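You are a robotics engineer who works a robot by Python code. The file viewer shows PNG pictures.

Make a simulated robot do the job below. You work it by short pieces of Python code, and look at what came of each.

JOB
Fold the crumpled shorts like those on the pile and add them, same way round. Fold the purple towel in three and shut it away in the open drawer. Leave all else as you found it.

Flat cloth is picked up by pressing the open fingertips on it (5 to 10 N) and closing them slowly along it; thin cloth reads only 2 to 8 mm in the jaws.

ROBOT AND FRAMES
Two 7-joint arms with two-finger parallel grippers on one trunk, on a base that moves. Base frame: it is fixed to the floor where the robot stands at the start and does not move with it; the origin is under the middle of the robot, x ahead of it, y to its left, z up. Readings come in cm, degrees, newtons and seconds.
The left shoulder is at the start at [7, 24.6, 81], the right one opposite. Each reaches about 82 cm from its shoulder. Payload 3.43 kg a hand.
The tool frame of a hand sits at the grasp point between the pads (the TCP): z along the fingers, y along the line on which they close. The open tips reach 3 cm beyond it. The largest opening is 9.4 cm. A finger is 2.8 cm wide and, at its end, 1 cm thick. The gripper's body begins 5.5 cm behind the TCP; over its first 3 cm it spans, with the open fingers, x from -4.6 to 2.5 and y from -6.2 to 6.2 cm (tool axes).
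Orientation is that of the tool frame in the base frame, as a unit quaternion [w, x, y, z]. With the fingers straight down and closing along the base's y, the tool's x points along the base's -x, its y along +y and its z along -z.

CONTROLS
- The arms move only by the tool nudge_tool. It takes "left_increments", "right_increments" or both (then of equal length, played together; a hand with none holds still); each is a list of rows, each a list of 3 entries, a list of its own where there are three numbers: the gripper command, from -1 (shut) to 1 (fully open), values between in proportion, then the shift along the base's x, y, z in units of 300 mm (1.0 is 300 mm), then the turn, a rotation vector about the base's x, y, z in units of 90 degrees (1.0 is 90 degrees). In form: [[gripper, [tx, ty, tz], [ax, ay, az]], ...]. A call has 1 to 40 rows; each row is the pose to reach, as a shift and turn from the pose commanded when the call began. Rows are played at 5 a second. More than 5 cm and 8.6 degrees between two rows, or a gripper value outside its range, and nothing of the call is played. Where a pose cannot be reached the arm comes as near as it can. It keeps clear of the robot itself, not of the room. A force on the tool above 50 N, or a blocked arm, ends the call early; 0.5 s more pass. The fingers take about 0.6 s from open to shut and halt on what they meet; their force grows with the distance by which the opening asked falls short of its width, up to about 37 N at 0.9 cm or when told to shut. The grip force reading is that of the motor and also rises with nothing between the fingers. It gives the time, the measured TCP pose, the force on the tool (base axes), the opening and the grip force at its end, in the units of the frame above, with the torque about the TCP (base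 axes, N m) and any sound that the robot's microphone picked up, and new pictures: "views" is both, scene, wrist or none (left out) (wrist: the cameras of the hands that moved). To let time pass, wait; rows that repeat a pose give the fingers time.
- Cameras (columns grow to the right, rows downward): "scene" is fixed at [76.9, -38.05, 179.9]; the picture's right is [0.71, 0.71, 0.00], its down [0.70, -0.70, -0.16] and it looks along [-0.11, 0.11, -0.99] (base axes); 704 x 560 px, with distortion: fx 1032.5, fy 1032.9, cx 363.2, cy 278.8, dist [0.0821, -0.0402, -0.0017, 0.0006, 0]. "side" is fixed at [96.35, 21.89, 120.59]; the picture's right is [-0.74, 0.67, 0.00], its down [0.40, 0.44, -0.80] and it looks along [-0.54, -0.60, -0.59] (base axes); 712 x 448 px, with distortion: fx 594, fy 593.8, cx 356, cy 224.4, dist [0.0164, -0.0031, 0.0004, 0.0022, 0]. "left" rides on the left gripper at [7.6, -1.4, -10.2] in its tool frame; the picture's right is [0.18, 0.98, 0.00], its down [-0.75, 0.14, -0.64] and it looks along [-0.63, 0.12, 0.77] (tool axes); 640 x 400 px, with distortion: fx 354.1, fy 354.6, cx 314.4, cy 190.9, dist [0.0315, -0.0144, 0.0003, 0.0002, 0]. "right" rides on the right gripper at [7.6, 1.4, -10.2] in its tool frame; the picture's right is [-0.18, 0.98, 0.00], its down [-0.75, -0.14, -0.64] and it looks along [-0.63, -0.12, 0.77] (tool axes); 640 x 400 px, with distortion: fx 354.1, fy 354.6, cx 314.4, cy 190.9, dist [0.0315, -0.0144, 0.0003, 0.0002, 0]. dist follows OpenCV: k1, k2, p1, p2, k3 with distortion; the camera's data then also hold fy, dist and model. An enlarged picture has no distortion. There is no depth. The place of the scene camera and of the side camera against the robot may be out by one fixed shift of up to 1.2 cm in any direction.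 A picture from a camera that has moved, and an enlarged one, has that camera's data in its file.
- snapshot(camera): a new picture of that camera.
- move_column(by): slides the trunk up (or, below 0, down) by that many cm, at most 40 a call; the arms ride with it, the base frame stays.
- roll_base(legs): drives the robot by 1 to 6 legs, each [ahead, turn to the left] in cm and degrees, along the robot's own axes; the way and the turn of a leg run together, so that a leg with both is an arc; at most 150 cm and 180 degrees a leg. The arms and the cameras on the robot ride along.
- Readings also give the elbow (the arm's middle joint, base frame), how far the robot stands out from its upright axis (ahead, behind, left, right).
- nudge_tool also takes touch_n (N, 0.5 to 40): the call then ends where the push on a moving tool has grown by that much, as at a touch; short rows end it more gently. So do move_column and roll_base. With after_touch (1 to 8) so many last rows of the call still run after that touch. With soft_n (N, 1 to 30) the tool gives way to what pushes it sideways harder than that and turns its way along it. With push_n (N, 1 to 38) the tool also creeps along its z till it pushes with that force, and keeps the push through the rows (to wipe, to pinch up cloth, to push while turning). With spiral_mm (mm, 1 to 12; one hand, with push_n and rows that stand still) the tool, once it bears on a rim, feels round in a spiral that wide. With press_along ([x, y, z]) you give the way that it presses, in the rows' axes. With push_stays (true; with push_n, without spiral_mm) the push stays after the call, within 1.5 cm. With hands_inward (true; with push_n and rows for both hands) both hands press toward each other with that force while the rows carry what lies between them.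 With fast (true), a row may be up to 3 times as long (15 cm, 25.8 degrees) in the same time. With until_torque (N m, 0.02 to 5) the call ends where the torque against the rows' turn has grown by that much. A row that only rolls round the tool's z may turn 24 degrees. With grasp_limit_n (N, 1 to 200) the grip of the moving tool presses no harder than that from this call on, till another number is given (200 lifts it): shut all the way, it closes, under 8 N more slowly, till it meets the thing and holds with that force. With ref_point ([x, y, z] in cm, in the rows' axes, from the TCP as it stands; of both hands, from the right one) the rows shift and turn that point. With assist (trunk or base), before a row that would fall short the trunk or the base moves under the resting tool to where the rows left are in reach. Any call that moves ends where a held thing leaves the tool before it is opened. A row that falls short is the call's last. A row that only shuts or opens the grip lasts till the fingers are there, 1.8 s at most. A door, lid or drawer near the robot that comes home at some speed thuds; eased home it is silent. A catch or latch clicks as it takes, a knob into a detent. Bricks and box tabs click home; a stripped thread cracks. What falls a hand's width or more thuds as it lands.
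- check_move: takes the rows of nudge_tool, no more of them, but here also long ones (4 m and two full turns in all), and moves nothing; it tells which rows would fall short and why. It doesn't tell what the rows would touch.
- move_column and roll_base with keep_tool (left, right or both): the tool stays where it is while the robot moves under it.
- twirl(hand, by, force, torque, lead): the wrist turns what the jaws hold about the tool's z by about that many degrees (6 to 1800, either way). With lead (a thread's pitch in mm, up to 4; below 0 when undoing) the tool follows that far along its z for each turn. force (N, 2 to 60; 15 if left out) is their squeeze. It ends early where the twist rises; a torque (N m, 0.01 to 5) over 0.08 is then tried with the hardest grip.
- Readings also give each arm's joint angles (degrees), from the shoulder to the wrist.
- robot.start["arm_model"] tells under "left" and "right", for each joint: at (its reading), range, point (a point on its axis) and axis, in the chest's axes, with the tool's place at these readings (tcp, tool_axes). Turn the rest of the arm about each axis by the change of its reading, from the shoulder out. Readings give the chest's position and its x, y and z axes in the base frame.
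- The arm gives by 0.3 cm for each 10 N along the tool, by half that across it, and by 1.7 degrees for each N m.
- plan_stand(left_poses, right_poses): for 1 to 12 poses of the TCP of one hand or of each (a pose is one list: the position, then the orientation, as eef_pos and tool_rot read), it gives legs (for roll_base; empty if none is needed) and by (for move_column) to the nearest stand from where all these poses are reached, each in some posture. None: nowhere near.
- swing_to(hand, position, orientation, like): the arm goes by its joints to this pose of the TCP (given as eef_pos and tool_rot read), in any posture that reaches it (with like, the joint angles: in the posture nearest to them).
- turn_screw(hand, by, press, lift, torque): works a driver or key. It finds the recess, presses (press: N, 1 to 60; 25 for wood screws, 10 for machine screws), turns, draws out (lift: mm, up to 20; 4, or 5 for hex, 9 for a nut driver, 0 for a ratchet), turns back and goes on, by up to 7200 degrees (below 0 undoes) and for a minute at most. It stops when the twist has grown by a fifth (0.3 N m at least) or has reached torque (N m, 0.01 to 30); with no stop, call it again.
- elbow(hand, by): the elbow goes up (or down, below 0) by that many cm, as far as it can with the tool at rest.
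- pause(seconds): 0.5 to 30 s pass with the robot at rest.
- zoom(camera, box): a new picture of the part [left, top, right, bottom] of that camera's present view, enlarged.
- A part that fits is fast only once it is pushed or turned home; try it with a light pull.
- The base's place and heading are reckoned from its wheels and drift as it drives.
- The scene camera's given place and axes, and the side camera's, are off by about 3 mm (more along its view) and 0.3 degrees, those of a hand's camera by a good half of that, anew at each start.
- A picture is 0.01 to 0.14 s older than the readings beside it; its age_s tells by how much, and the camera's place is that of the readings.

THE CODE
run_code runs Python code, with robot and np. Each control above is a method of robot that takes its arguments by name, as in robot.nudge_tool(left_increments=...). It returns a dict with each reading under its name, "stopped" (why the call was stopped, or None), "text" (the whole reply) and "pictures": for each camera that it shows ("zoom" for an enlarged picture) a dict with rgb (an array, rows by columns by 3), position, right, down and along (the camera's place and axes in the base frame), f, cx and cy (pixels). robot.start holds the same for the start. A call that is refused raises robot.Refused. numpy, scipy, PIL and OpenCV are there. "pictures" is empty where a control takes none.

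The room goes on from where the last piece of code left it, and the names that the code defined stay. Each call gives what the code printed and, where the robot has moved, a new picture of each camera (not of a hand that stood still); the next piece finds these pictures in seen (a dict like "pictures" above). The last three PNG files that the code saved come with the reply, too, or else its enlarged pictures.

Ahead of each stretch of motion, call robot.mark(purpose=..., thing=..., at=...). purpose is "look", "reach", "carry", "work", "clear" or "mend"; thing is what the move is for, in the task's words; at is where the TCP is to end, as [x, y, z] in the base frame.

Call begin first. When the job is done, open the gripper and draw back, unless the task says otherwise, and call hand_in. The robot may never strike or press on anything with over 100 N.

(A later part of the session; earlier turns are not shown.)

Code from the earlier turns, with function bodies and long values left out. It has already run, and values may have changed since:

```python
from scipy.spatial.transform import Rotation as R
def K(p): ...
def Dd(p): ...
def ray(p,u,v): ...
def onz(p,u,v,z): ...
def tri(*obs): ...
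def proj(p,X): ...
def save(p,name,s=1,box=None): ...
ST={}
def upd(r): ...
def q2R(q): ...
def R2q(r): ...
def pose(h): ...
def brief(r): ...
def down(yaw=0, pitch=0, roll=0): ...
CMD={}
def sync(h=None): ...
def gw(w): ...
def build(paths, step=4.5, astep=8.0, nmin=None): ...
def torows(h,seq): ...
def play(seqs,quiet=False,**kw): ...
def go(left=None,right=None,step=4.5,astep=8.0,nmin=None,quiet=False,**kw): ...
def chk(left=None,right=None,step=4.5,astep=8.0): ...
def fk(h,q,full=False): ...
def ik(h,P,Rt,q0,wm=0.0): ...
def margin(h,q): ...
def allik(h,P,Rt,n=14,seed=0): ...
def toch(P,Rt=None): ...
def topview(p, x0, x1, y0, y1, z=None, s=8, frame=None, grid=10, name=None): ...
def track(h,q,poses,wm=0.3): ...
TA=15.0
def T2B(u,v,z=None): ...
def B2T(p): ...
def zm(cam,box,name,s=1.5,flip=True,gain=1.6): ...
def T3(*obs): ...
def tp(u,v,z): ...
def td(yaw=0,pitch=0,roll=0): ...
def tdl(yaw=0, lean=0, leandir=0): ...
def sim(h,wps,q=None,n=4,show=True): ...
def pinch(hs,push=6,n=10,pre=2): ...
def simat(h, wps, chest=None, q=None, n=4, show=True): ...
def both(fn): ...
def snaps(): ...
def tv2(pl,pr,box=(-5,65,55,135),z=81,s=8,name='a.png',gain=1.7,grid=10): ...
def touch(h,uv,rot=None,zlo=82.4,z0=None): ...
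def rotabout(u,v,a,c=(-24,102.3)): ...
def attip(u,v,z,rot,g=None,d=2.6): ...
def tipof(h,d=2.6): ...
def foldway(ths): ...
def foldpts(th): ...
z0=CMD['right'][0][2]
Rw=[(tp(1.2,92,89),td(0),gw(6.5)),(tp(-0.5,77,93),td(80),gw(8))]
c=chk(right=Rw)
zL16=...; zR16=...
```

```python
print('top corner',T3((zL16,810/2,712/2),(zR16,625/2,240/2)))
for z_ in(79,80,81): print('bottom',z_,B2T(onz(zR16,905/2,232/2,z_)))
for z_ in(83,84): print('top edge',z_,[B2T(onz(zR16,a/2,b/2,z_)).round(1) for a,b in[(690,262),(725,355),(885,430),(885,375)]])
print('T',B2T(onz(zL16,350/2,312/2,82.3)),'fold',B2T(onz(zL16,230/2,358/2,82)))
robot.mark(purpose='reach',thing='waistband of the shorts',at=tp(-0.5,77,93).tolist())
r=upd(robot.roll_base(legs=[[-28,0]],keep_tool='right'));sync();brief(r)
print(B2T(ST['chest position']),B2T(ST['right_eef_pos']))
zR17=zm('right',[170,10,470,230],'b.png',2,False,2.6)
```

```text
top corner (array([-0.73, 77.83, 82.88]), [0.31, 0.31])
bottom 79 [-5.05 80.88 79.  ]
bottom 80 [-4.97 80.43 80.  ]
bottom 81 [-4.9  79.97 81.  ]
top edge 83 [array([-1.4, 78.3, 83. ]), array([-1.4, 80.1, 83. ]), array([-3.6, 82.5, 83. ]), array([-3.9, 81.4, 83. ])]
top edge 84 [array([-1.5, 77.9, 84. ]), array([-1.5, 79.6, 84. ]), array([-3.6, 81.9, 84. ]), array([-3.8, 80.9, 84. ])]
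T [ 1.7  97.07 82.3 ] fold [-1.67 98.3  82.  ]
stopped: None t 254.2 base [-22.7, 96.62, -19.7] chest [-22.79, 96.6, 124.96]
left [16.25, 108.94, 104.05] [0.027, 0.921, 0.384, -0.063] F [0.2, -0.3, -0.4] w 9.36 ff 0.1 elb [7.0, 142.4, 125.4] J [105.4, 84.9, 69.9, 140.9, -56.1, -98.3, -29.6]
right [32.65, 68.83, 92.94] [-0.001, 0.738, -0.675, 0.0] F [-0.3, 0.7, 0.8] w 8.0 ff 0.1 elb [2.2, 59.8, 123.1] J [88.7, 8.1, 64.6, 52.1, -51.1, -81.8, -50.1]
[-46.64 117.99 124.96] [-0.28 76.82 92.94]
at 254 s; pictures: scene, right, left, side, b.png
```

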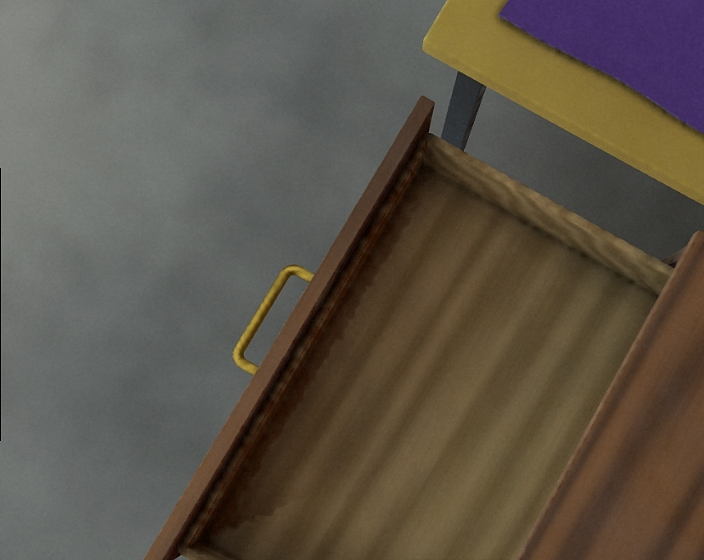

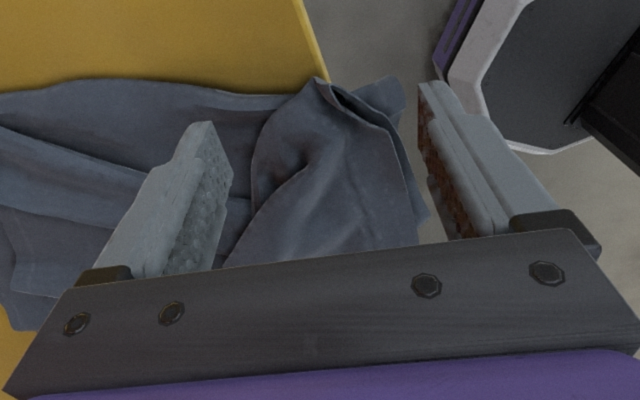

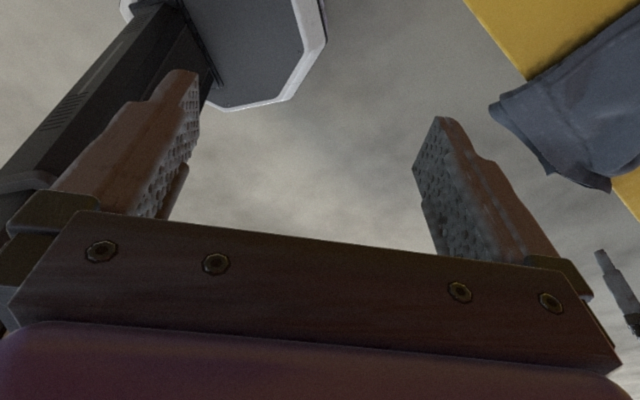

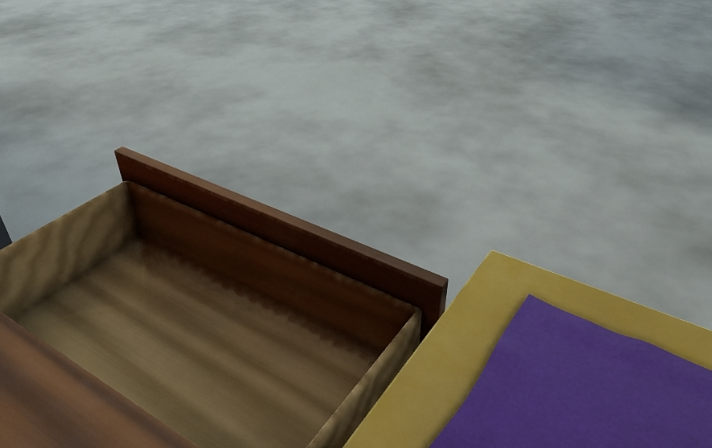

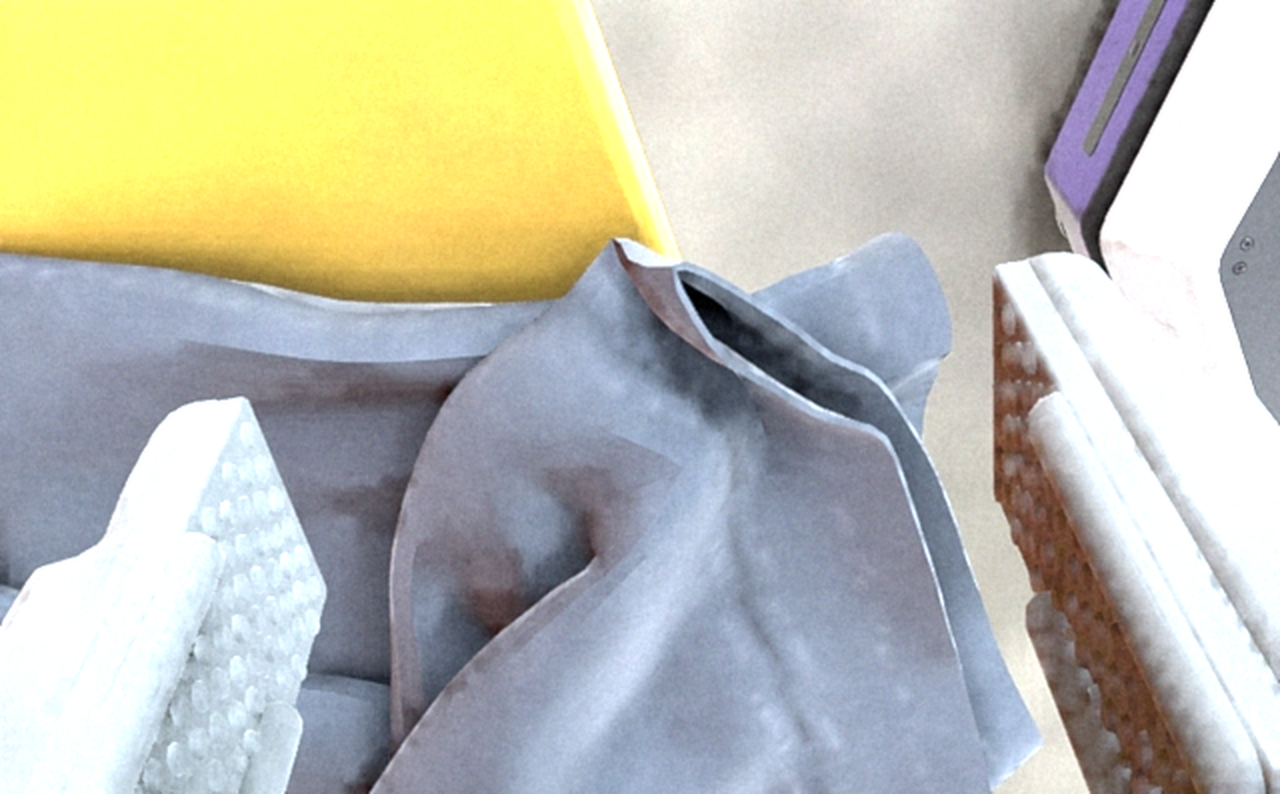

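```python
pL17=seen['left'];pR17=seen['right']
zL17=zm('left',[470,50,640,210],'a.png',2,False,2.6)
print('edge',[B2T(onz(pL17,*uv,80.3)) for uv in[(466,2),(527,80),(638,218)]],[B2T(onz(pR17,*uv,80.3)) for uv in[(294,2),(322,70)]])
```

```text
edge [array([  0.21, 108.68,  80.3 ]), array([ 0.15, 97.63, 80.3 ]), array([ 0.13, 64.64, 80.3 ])] [array([-0.18, 73.79, 80.3 ]), array([-0.36, 78.1 , 80.3 ])]
at 254 s; pictures: a.png
```

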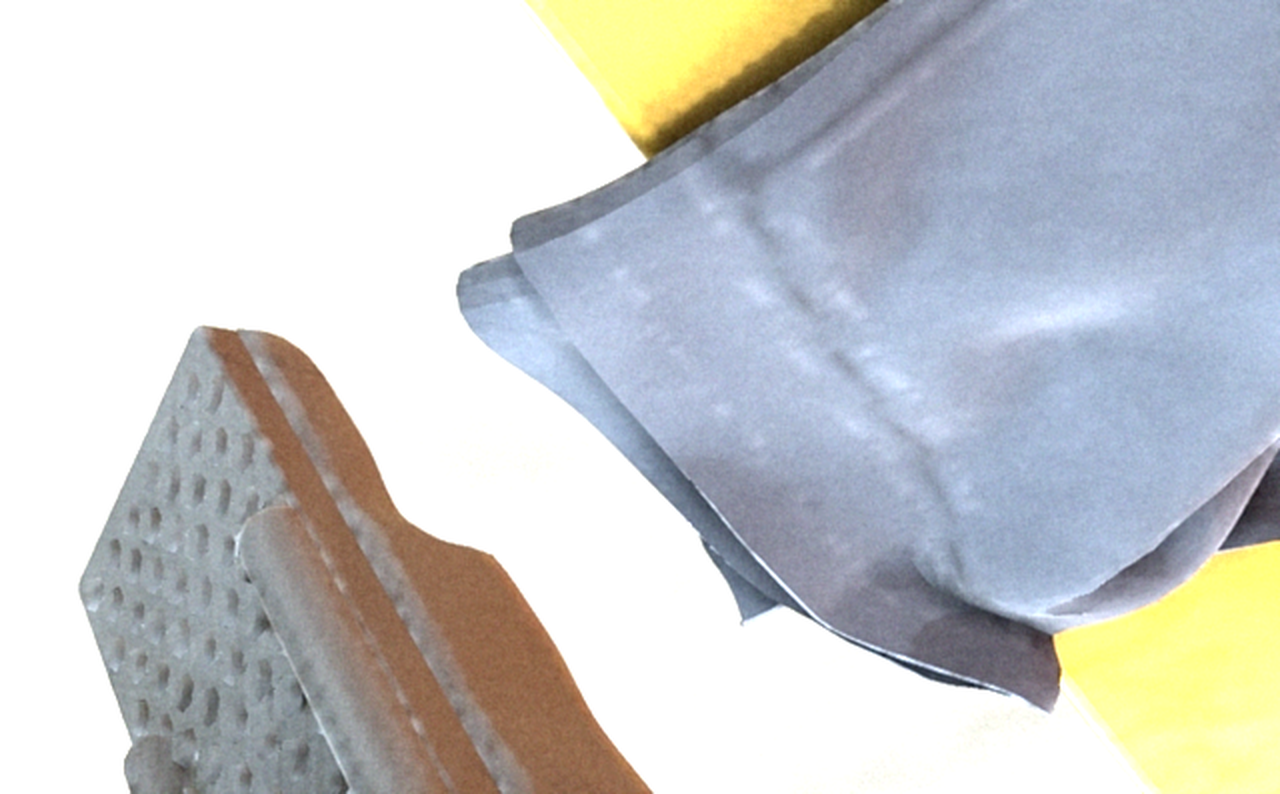

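```python
print('T',T3((zL16,350/2,312/2),(zL17,748/2,190/2)),'fold outer',T3((zL16,230/2,355/2),(zL17,514/2,245/2)))
print('top corner',T3((zR17,615/2,240/2),(zL17,1053/2,712/2)),'bottom corner',T3((zR17,895/2,234/2),(zL17,743/2,624/2)))
print('inner',[B2T(onz(zL17,458/2,290/2,z_)) for z_ in(80,81)], T3((zR17,1040/2,745/2),(zL17,458/2,290/2)))
Lw=[(tp(-10,112,100),tdl(-115,25,-60),gw(8)),attip(-7,97.5,86,tdl(-90,55,-10),gw(7))]
Rw=[(tp(-7,78,93),tdl(85,22,8),gw(8)),attip(-7,80.5,86,tdl(90,52,10),gw(8))]
sim('left',Lw);sim('right',Rw);c=chk(Lw,Rw)
```

```text
T (array([ 1.18, 96.71, 81.76]), [0.15, 0.15]) fold outer (array([-2.66, 97.86, 80.71]), [0.02, 0.02])
top corner (array([-0.23, 77.33, 82.97]), [0.18, 0.18]) bottom corner (array([-4.68, 80.68, 78.88]), [0.12, 0.12])
inner [array([-4.13, 97.06, 80.  ]), array([-3.97, 97.92, 81.  ])] (array([-4.73, 95.82, 78.59]), [0.37, 0.37])
left [-10. 112. 100.] [  65.   68.   95.  144. -102.  -87.   25.] err 3.52 margin 0
left [-9.1  97.87 87.49] [  81.    4.   50.  105. -105. -123.  108.] err 0.66 margin 0
right [-7. 78. 93.] [ 98.  33.  56.  95. -83. -46. -43.] err 0.00 margin 39
right [-9.02 80.14 87.6 ] [  46.   50.  100.  103. -140.  -27.  -45.] err 0.01 margin 24
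left hand would fall short: row 2, 3, 4, 5, 6, 7, 8, 9, 10, 11 (row 2: joint 4 at its end (1 is at the shoulder); short by 1.1 cm and 5.0 degrees; another posture of the arm reaches the last pose; with assist the robot looks for a place from which the rows are in reach)
at 254 s; pictures: scene, side
```

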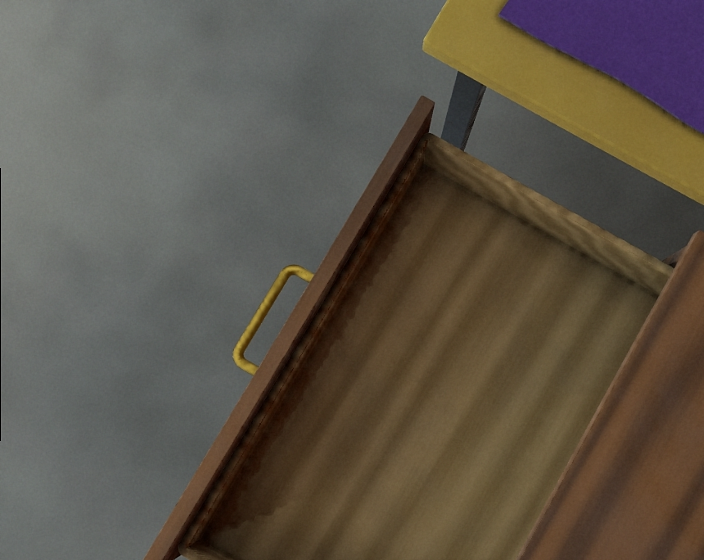

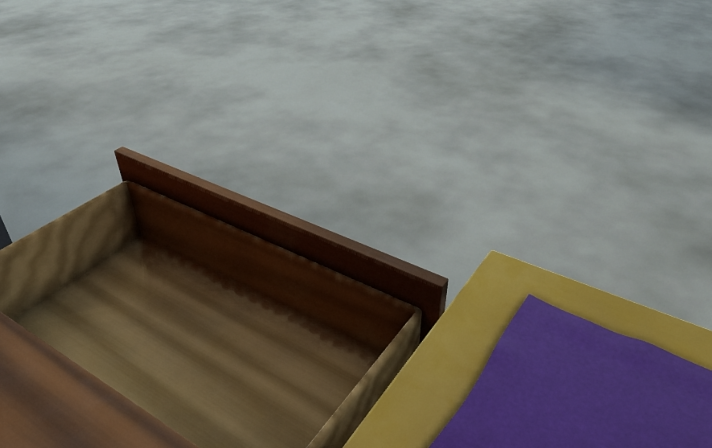

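```python
RL=tdl(-90,68,-8);RR=tdl(90,68,8)
def A3(u,v,z,rot,g): return attip(u,v,z,rot,g,d=3.0)
Lw=[(tp(-6,108,96),tdl(-125,8,-60),1),(tp(-9,100,89),tdl(-100,35,-15),1),A3(-8,97.2,81.3,RL,gw(9))]
Rw=[(tp(-5,77.5,93),tdl(85,15,8),1),(tp(-10,79,89),tdl(88,40,8),1),A3(-8,80.6,81.3,RR,gw(9))]
fin=[A3(-0.4,96.2,81.1,RL,gw(9))],[A3(-0.4,81.7,81.1,RR,gw(9))]
sim('left',Lw+fin[0]);sim('right',Rw+fin[1]);c=chk(Lw+fin[0],Rw+fin[1])
```

```text
left [ -6. 108.  96.] [101.  52.  60. 129. -84. -76.  11.] err 0.01 margin 5
left [ -9. 100.  89.] [  93.   15.   51.  116. -106.  -94.   81.] err 0.00 margin 15
left [-10.75  97.59  82.42] [  64.   -2.   49.   88. -109. -140.  117.] err 0.00 margin 21
left [-3.15 96.59 82.22] [  70.    1.   46.   84. -119. -122.  104.] err 0.00 margin 22
right [-5.  77.5 93. ] [ 96.  27.  59.  85. -70. -56. -48.] err 0.00 margin 37
right [-10.  79.  89.] [  75.   49.   72.  106. -127.  -34.  -33.] err 0.00 margin 37
right [-10.75  80.21  82.42] [  13.   41.  128.   93. -126.   -4.  -97.] err 0.01 margin 19
right [-3.15 81.31 82.22] [  23.   29.  124.   80. -124.   -6.  -99.] err 0.01 margin 19
every row is in reach
at 254 s; pictures: scene, side
```

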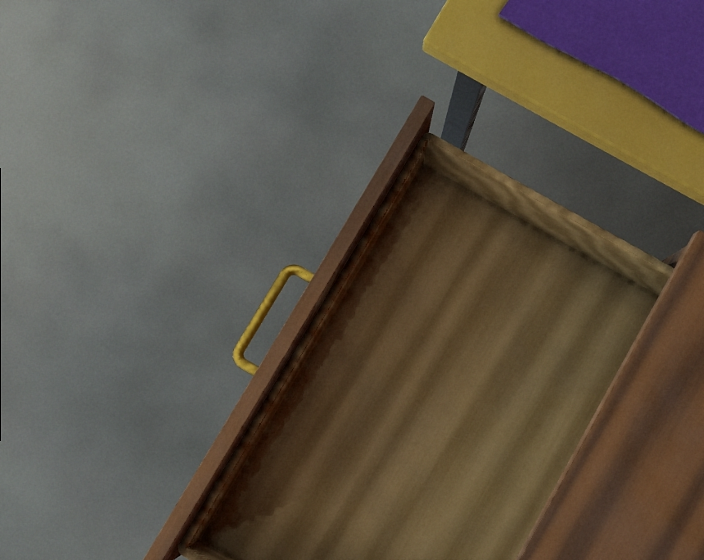

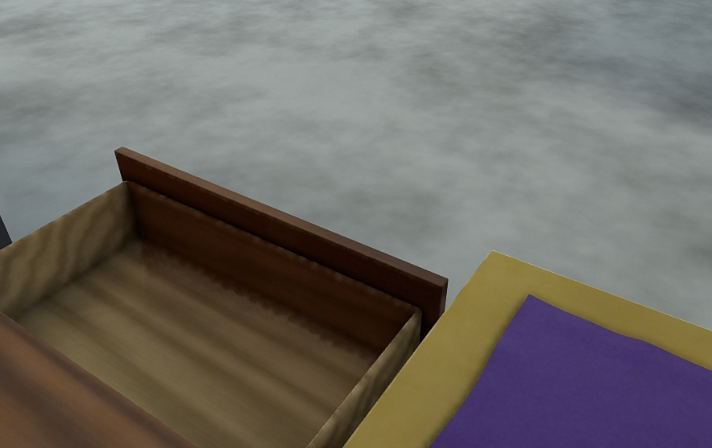

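```python
robot.mark(purpose='reach',thing='waistband of the shorts',at=fin[0][0][0].tolist())
r=go(left=Lw,right=Rw,step=3.5,astep=7)
print(tipof('left',3),tipof('right',3))
zL18=zm('left',[140,0,500,240],'a.png',1.8,False,2.2);zR18=zm('right',[140,0,500,240],'b.png',1.8,False,2.2)
```

```text
stopped: None t 258.1 base [-22.68, 96.62, -19.7] chest [-22.77, 96.58, 124.99]
left [17.17, 86.15, 82.45] [0.399, 0.504, 0.659, 0.391] F [-0.7, -0.3, -2.7] w 9.06 ff 0.0 elb [14.6, 105.3, 110.9] J [64.6, -3.0, 48.4, 87.7, -107.9, -139.8, 117.3]
right [21.65, 69.35, 82.42] [-0.486, 0.658, -0.505, 0.275] F [-0.4, 0.5, 0.8] w 9.1 ff 0.1 elb [-23.3, 51.7, 103.3] J [15.7, 42.5, 124.0, 93.4, -164.8, -2.5, -56.9]
[-7.99 97.17 81.32] [-8.02 80.56 81.29]
at 258 s; pictures: scene, right, left, side, a.png, b.png
```

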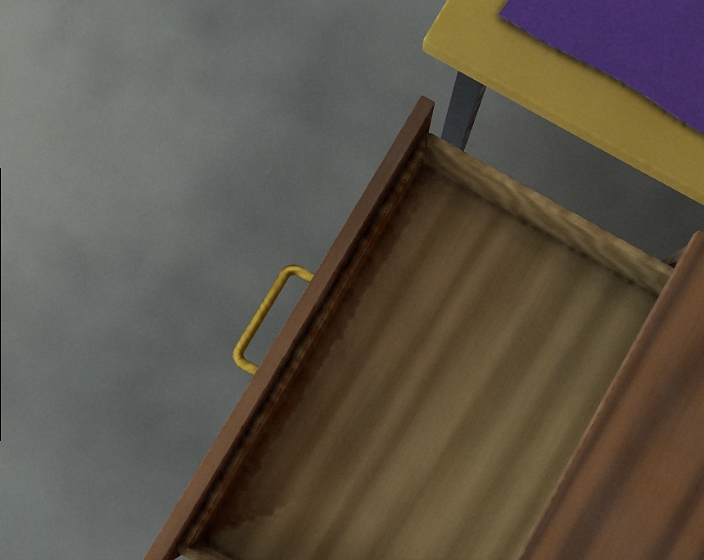

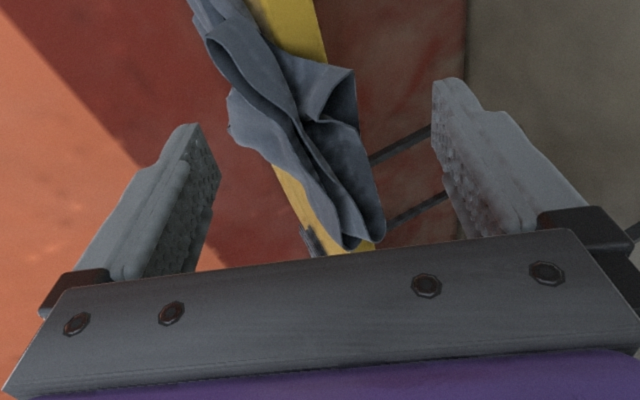

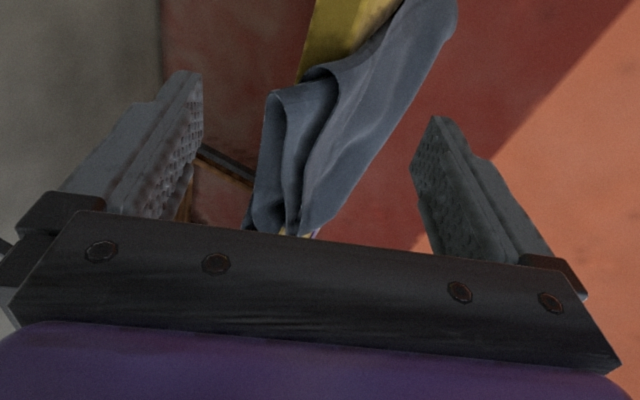

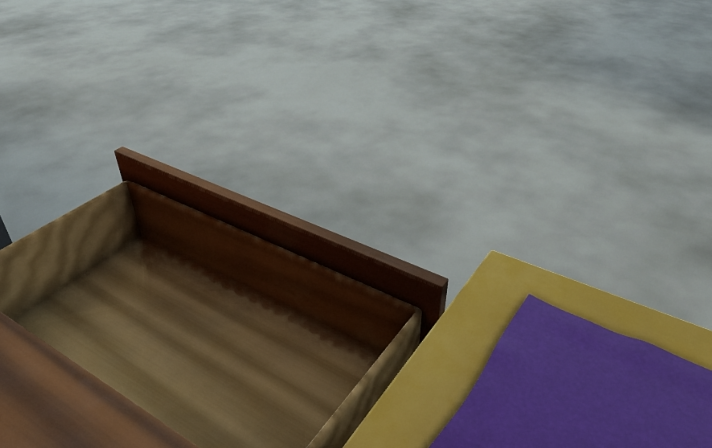

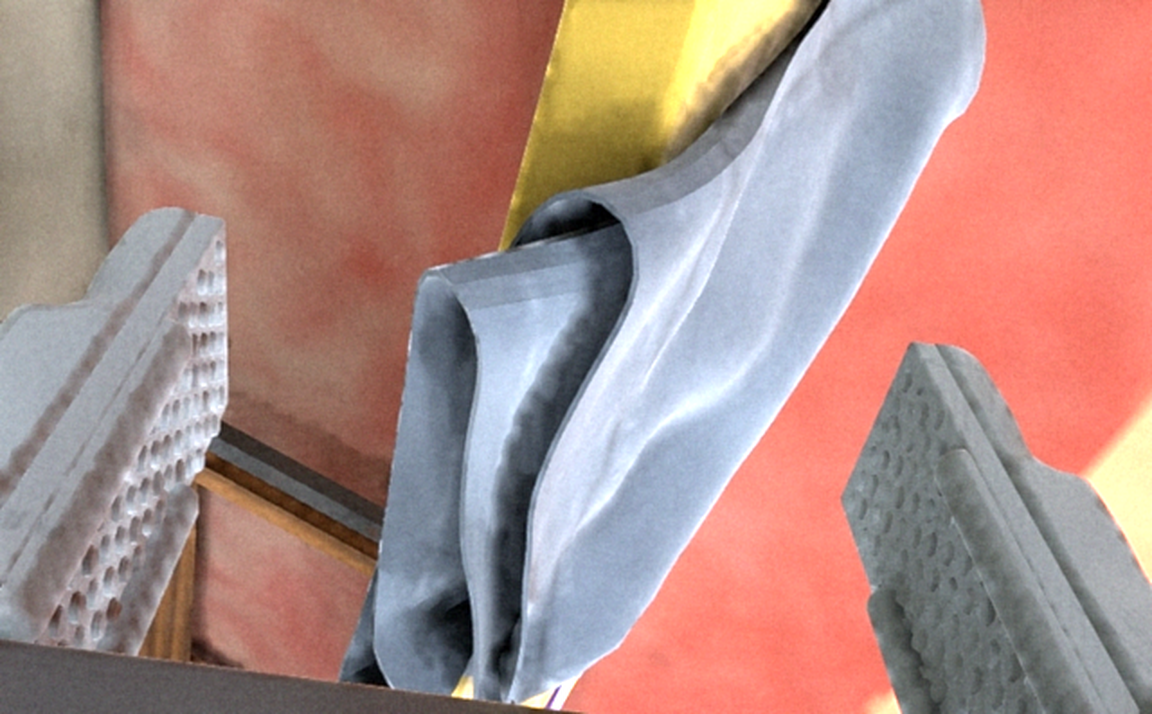

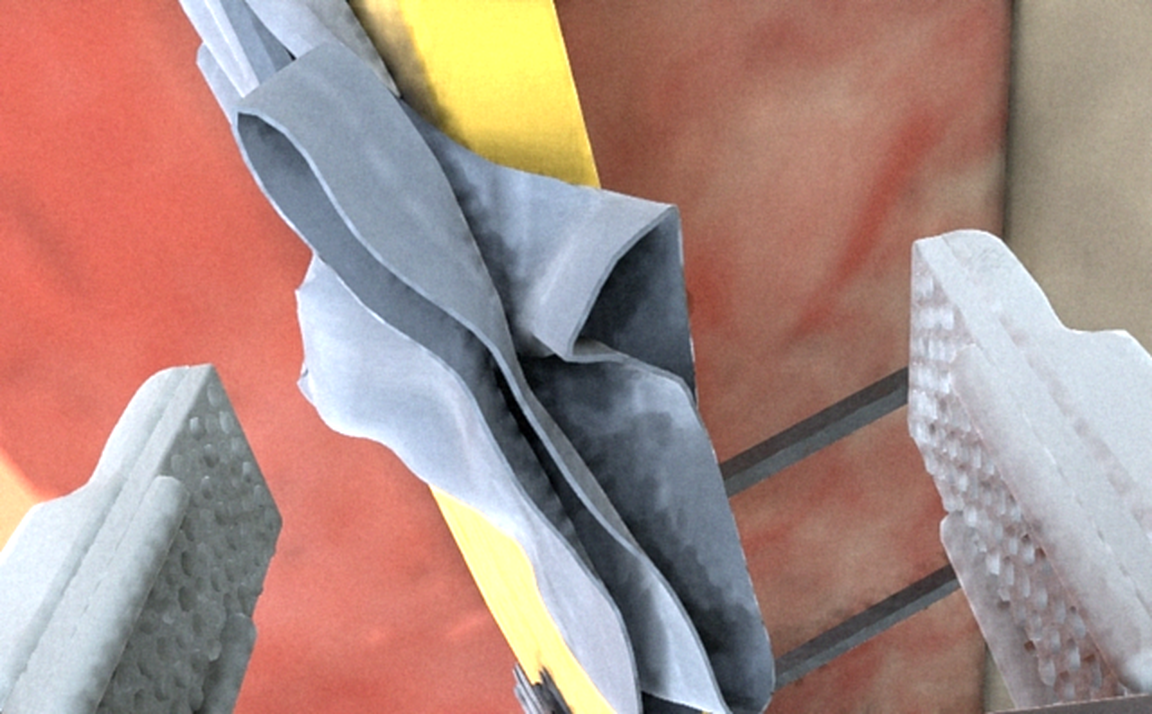

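```python
print('top corner',T3((zR17,615/2,240/2),(zL17,1053/2,712/2),(zR18,240/1.8,115/1.8)),'bottom corner',T3((zR17,895/2,234/2),(zL17,743/2,624/2),(zR18,675/1.8,207/1.8)))
print('inner fold',T3((zL17,460/2,280/2),(zL18,430/1.8,272/1.8),(zR18,768/1.8,700/1.8)),'outer',T3((zL17,513/2,230/2),(zL18,590/1.8,195/1.8)))
def onu(p,u_,v_,U):
    o,d=ray(p,u_,v_);a=B2T(o);b=B2T(o+d)-a;return a+b*(U-a[0])/b[0]
def onv(p,u_,v_,V):
    o,d=ray(p,u_,v_);a=B2T(o);b=B2T(o+d)-a;return a+b*(V-a[1])/b[1]
for U in(0,-0.4):
  print('table top/bottom edge',onu(zL18,690/1.8,60/1.8,U),onu(zL18,548/1.8,60/1.8,U),onu(zR18,405/1.8,40/1.8,U),onu(zR18,565/1.8,40/1.8,U))
fin=[A3(-0.4,96.2,81.1,RL,gw(9))],[A3(-0.4,81.7,81.1,RR,gw(9))]
c=chk(*fin)
```

```text
top corner (array([-0.29, 77.67, 83.2 ]), [0.47, 0.11, 0.42]) bottom corner (array([-4.83, 80.64, 78.25]), [0.37, 0.48, 0.54])
inner fold (array([-4.51, 95.54, 77.75]), [0.25, 0.23, 0.22]) outer (array([-2.63, 97.19, 79.44]), [0.06, 0.06])
table top/bottom edge [ 0.   99.13 79.74] [ 0.  98.  77.1] [ 0.   78.22 80.07] [ 0.   79.44 77.15]
table top/bottom edge [-0.4  99.28 79.83] [-0.4  98.16 77.24] [-0.4  78.09 80.15] [-0.4  79.28 77.29]
every row is in reach
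at 258 s; pictures: scene, side
```

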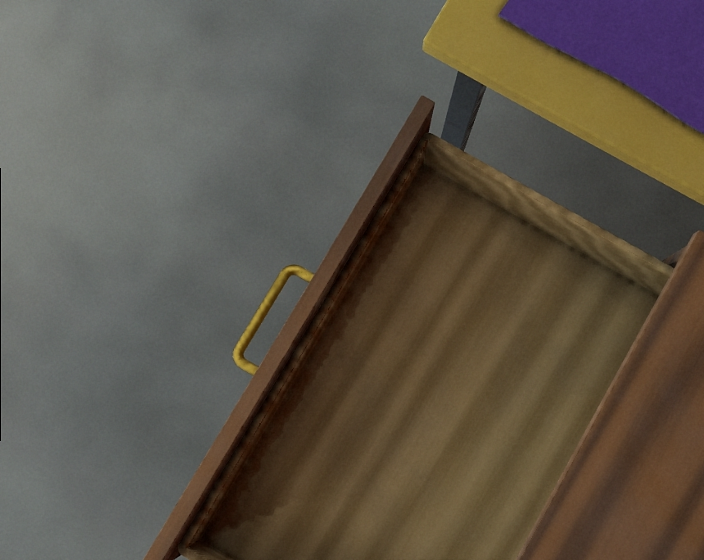

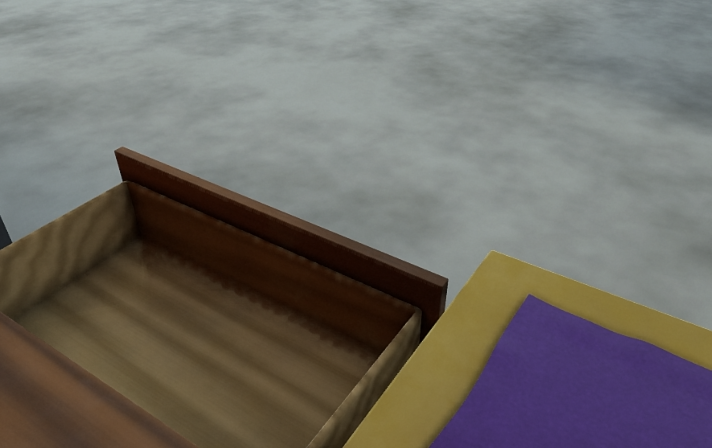

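```python
def flatway(v,rot): return [A3(-0.5,v,80.9,rot,1),A3(-1.5,v,81.85,rot,gw(5.5)),A3(-0.4,v,81.6,rot,gw(3)),A3(-0.45,v,81.1,rot,-1),A3(-0.45,v,81.1,rot,-1)]
Lw,Rw=flatway(95.2,RL),flatway(81.9,RR)
r=go(left=Lw[:1],right=Rw[:1],step=1.2,touch_n=5,quiet=True);print(r['stopped'],tipof('left',3),tipof('right',3))
if not r['stopped']:
    robot.mark(purpose='work',thing='waistband of the shorts',at=Lw[-1][0].tolist())
    r=go(left=Lw[1:3],right=Rw[1:3],nmin=[3,3],quiet=True);print(r['stopped'],tipof('left',3),tipof('right',3),ST['left_ft_force'],ST['right_ft_force'])
    zL=zm('left',[140,0,500,240],'a.png',1.8,False,2.2);zR=zm('right',[140,0,500,240],'b.png',1.8,False,2.2)
```

```text
None [-0.52 95.14 80.91] [-0.52 81.86 80.93]
None [-0.4  95.15 81.6 ] [-0.42 81.84 81.57] [-1.3, -0.9, -2.6] [-1.3, 0.6, 1.3]
at 266 s; pictures: scene, right, left, side, a.png, b.png
```

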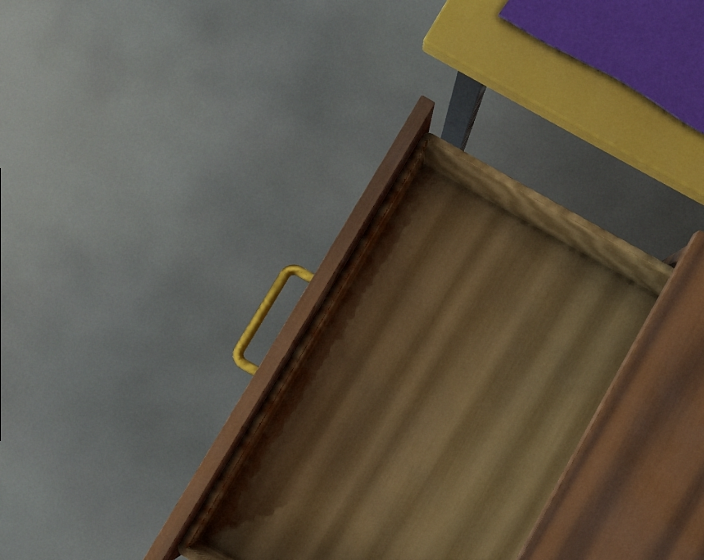

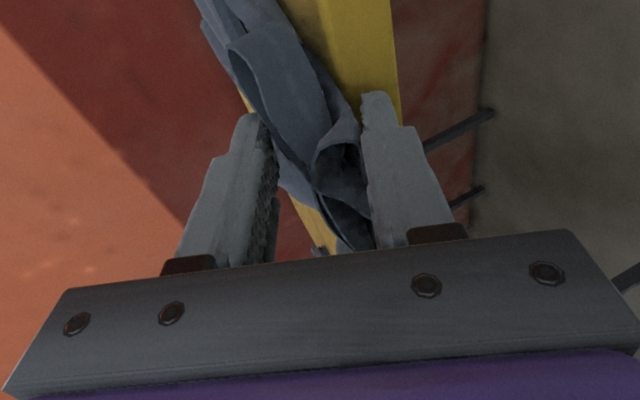

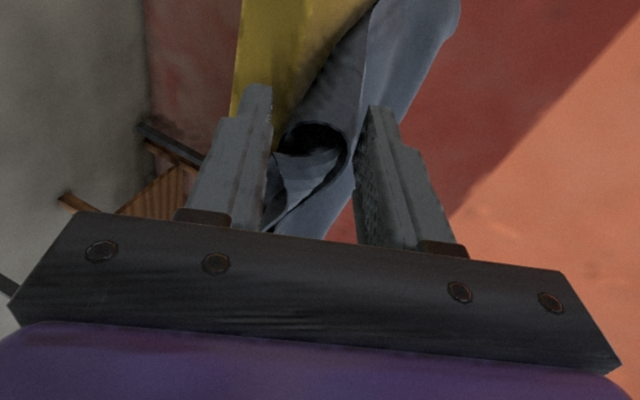

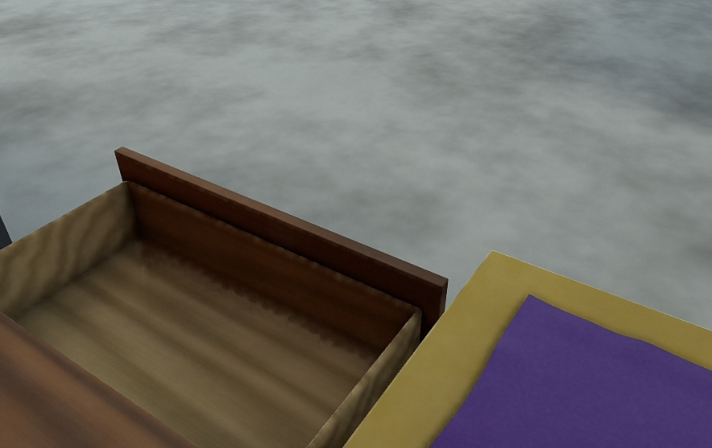

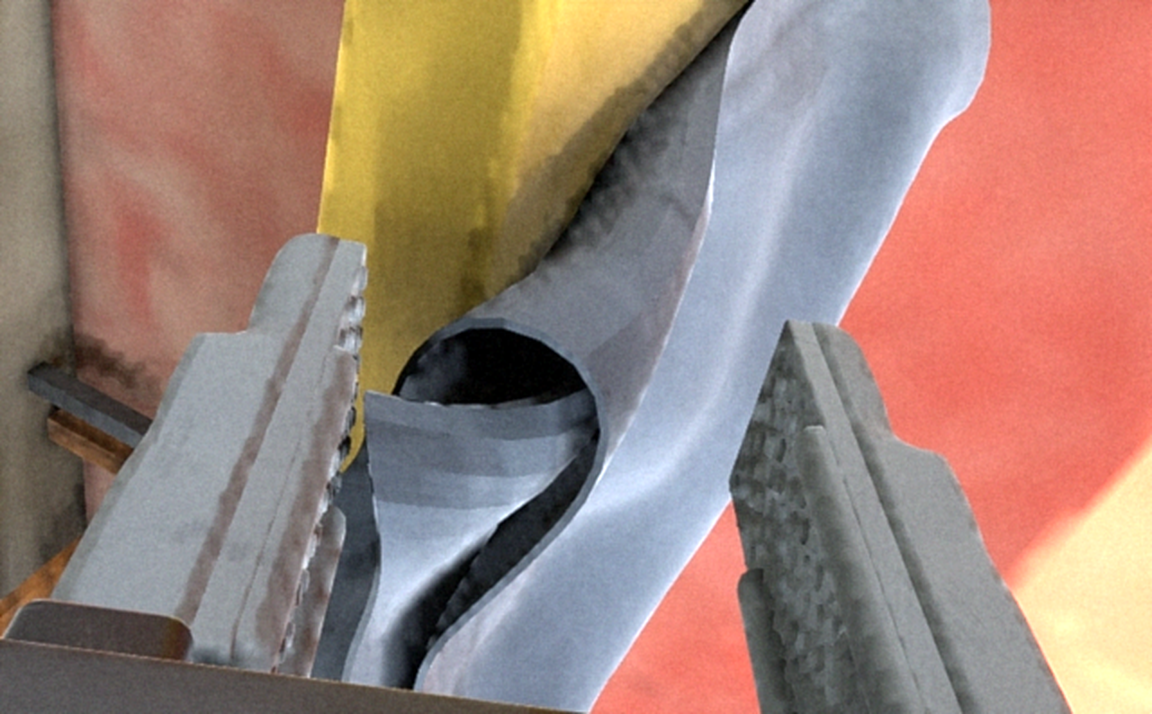

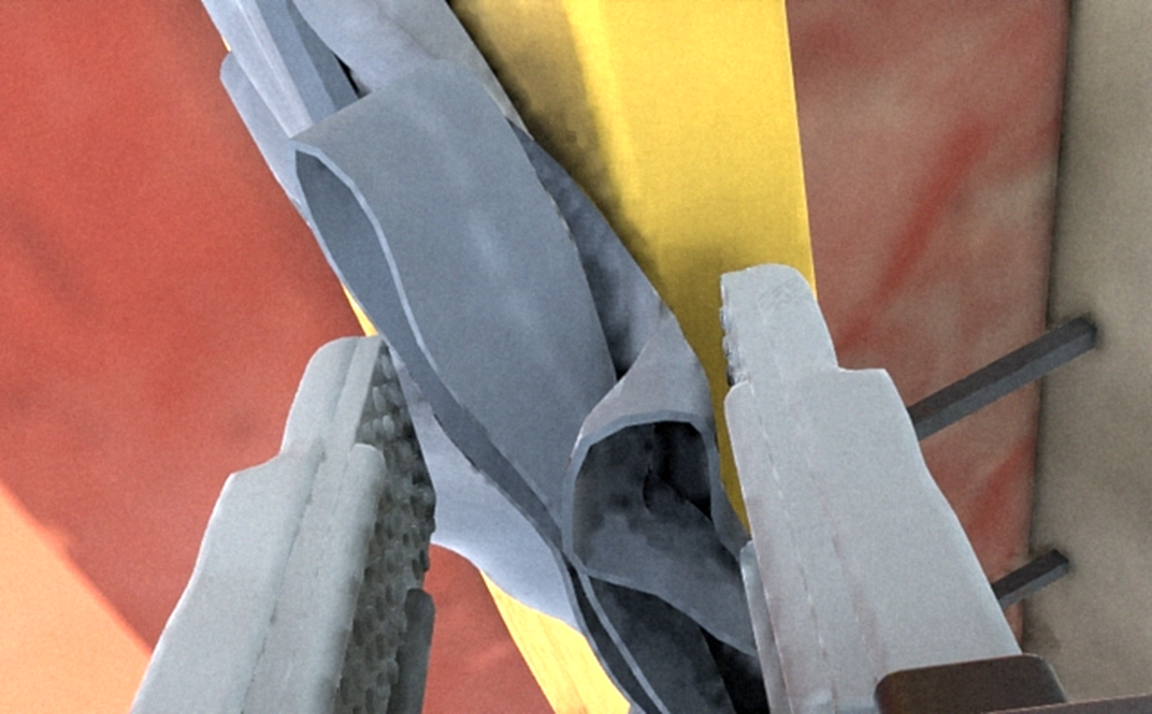

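```python
r=go(left=Lw[3:],right=Rw[3:],nmin=[3,1],grasp_limit_n=20)
zL=zm('left',[140,0,500,240],'a.png',1.5,False,2.2);zR=zm('right',[140,0,500,240],'b.png',1.5,False,2.2)
```

```text
stopped: None t 267.7 base [-22.68, 96.62, -19.7] chest [-22.78, 96.56, 124.99]
left [24.98, 86.18, 82.23] [0.401, 0.504, 0.658, 0.39] F [-1.5, -1.2, -2.1] w 0.68 ff 18.6 elb [16.3, 105.8, 113.4] J [70.5, -1.0, 45.4, 81.9, -117.9, -120.0, 103.3]
right [28.65, 72.56, 82.27] [-0.487, 0.658, -0.504, 0.274] F [-0.3, 0.6, 1.3] w 0.64 ff 32.1 elb [-16.8, 55.0, 102.0] J [25.7, 30.4, 119.7, 80.2, -144.0, -4.5, -76.2]
at 268 s; pictures: scene, right, left, side, a.png, b.png
```

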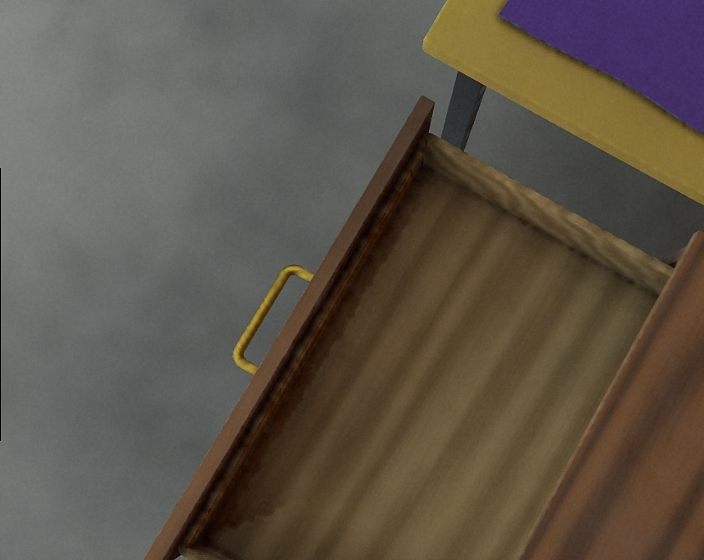

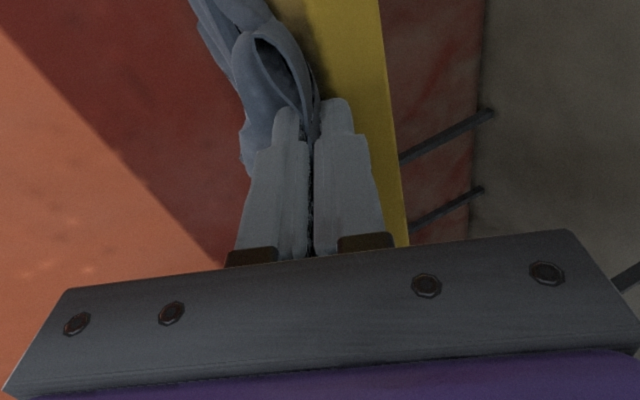

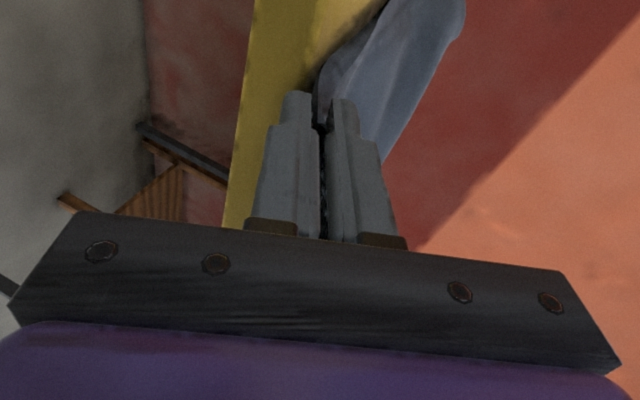

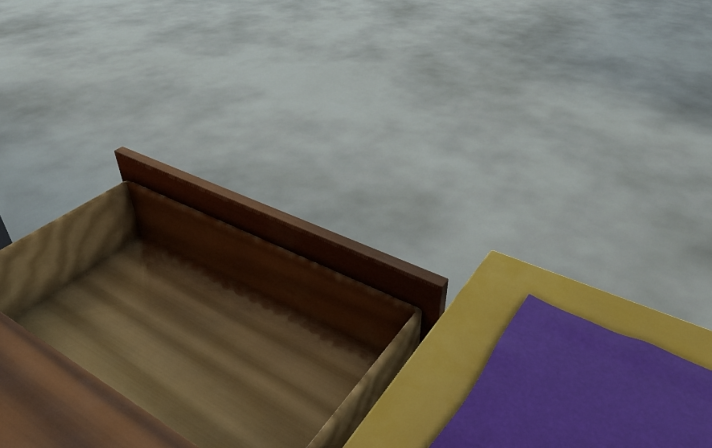

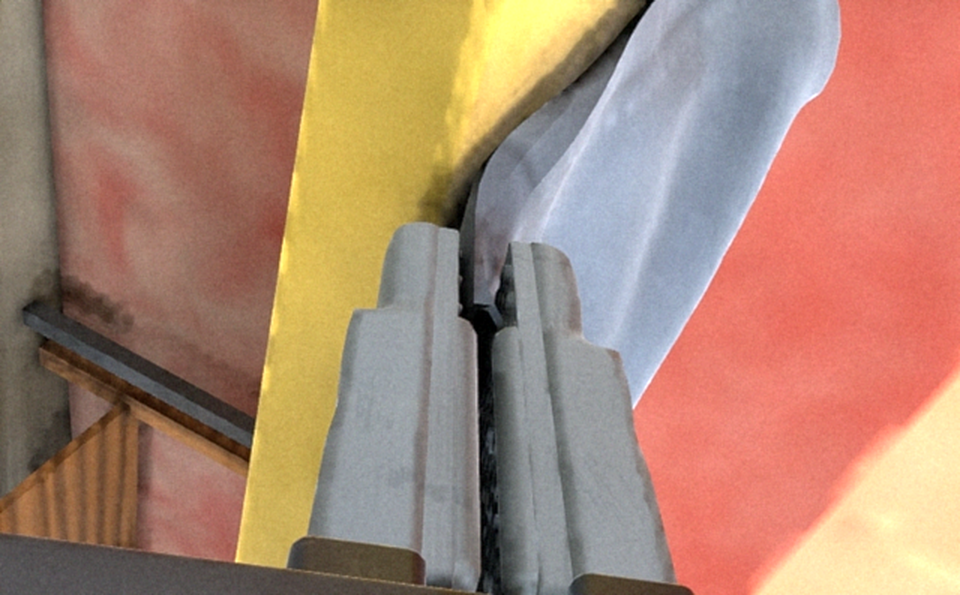

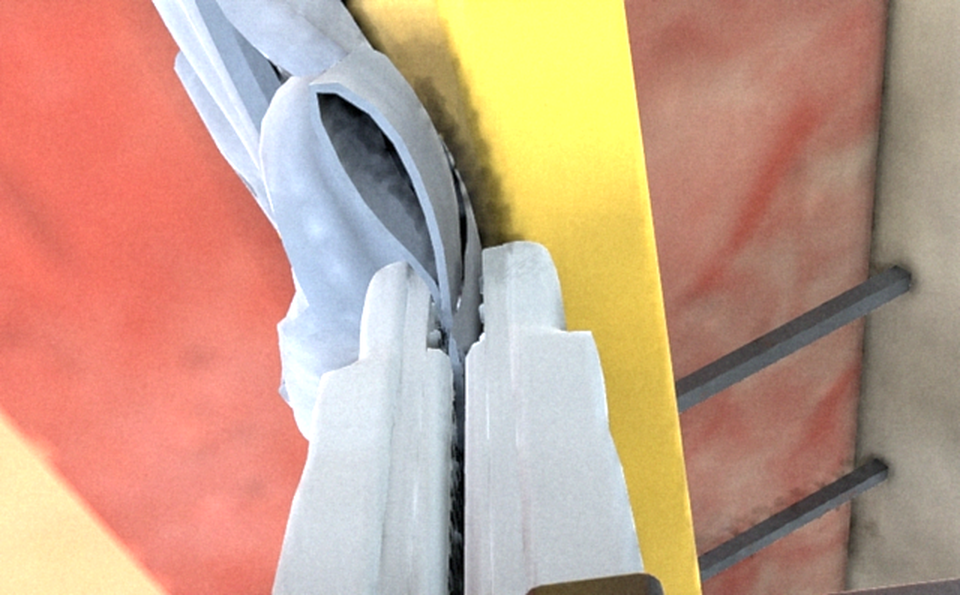

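```python
SEP=13.5
def pair(u,v,z,yaw=0,lean=0,sep=None,splay=8,g=-1):
    sep=SEP if sep is None else sep;a=np.radians(yaw);e=np.array([-np.sin(a),np.cos(a)]);out=[]
    for s in(1,-1):
        Rz=R.from_euler('z',yaw,degrees=True)
        # splay: tips swung inward about the closing axis; lean: forward about the waist line
        base_=tdl(-s*90,splay,-s*90)
        ax=np.array([np.sin(np.radians(TA)),-np.cos(np.radians(TA)),0])
        rot=Rz*R.from_rotvec(ax*np.radians(lean))*base_
        out.append(A3(u+s*e[0]*sep/2,v+s*e[1]*sep/2,z,rot,g))
    return out
def pairs(lst):
    ps=[pair(*a) if not isinstance(a,dict) else pair(**a) for a in lst];return [p[0] for p in ps],[p[1] for p in ps]
p=pair(-0.45,88.55,81.1,0,68,13.3);print([np.degrees((p[i][1]*CMD[h][1].inv()).magnitude()).round(1) for i,h in enumerate(('left','right'))])
Lw,Rw=pairs([(-0.5,88.6,86,0,64),(0,89,100,-3,52),(0,90,116,-15,42),(-3,91,128,-32,34),(-7,91,135,-45,30)])
sim('left',Lw);sim('right',Rw);c=chk(Lw,Rw)
if 'every row' in c['text']:
    robot.mark(purpose='carry',thing='the shorts',at=Lw[-1][0].tolist())
    r=go(left=Lw,right=Rw,step=2.5,astep=5)
```

```text
[np.float64(5.1), np.float64(5.1)]
left [-3.17 95.77 87.3 ] [  80.    3.   48.   95. -112. -121.   98.] err 0.00 margin 24
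left [ -1.96  96.28 101.83] [ 110.   14.   53.  117.  -98. -104.   83.] err 0.00 margin 27
left [ -0.07  97.44 118.21] [122.  37.  72. 123. -81. -96.  43.] err 0.00 margin 20
left [ -0.61  97.96 130.46] [127.  43.  86. 112. -57. -98.  11.] err 0.00 margin 22
left [ -2.98  97.12 137.57] [ 132.   38.   90.  100.  -40. -103.   -4.] err 0.00 margin 35
right [-3.17 81.43 87.3 ] [  27.   34.  123.   91. -139.  -19.  -76.] err 0.01 margin 21
right [ -2.71  81.96 101.83] [  73.   45.   90.  109. -125.  -42.  -33.] err 0.01 margin 23
right [ -3.78  83.59 118.21] [113.  39.  77. 112. -87. -63. -15.] err 0.00 margin 31
right [ -8.21  85.8  130.46] [127.  34.  85. 106. -57. -92.   7.] err 0.00 margin 32
right [-13.12  86.98 137.57] [ 137.   32.   89.  102.  -38. -112.   25.] err 0.00 margin 33
every row is in reach
stopped: None t 274.2 base [-22.68, 96.62, -19.7] chest [-22.73, 96.56, 124.97]
left [24.78, 87.74, 137.6] [0.257, 0.843, 0.466, 0.072] F [-0.2, -0.3, -1.9] w 0.68 ff 18.5 elb [16.6, 124.8, 138.9] J [123.0, 37.4, 101.0, 99.9, -42.0, -111.4, 1.5]
right [17.6, 75.33, 137.55] [0.187, -0.5, 0.824, -0.19] F [-1.3, -0.1, -1.7] w 0.64 ff 32.4 elb [-7.0, 52.1, 138.3] J [117.8, 29.5, 109.8, 101.8, -38.4, -133.8, 40.3]
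at 274 s; pictures: scene, right, left, side
```

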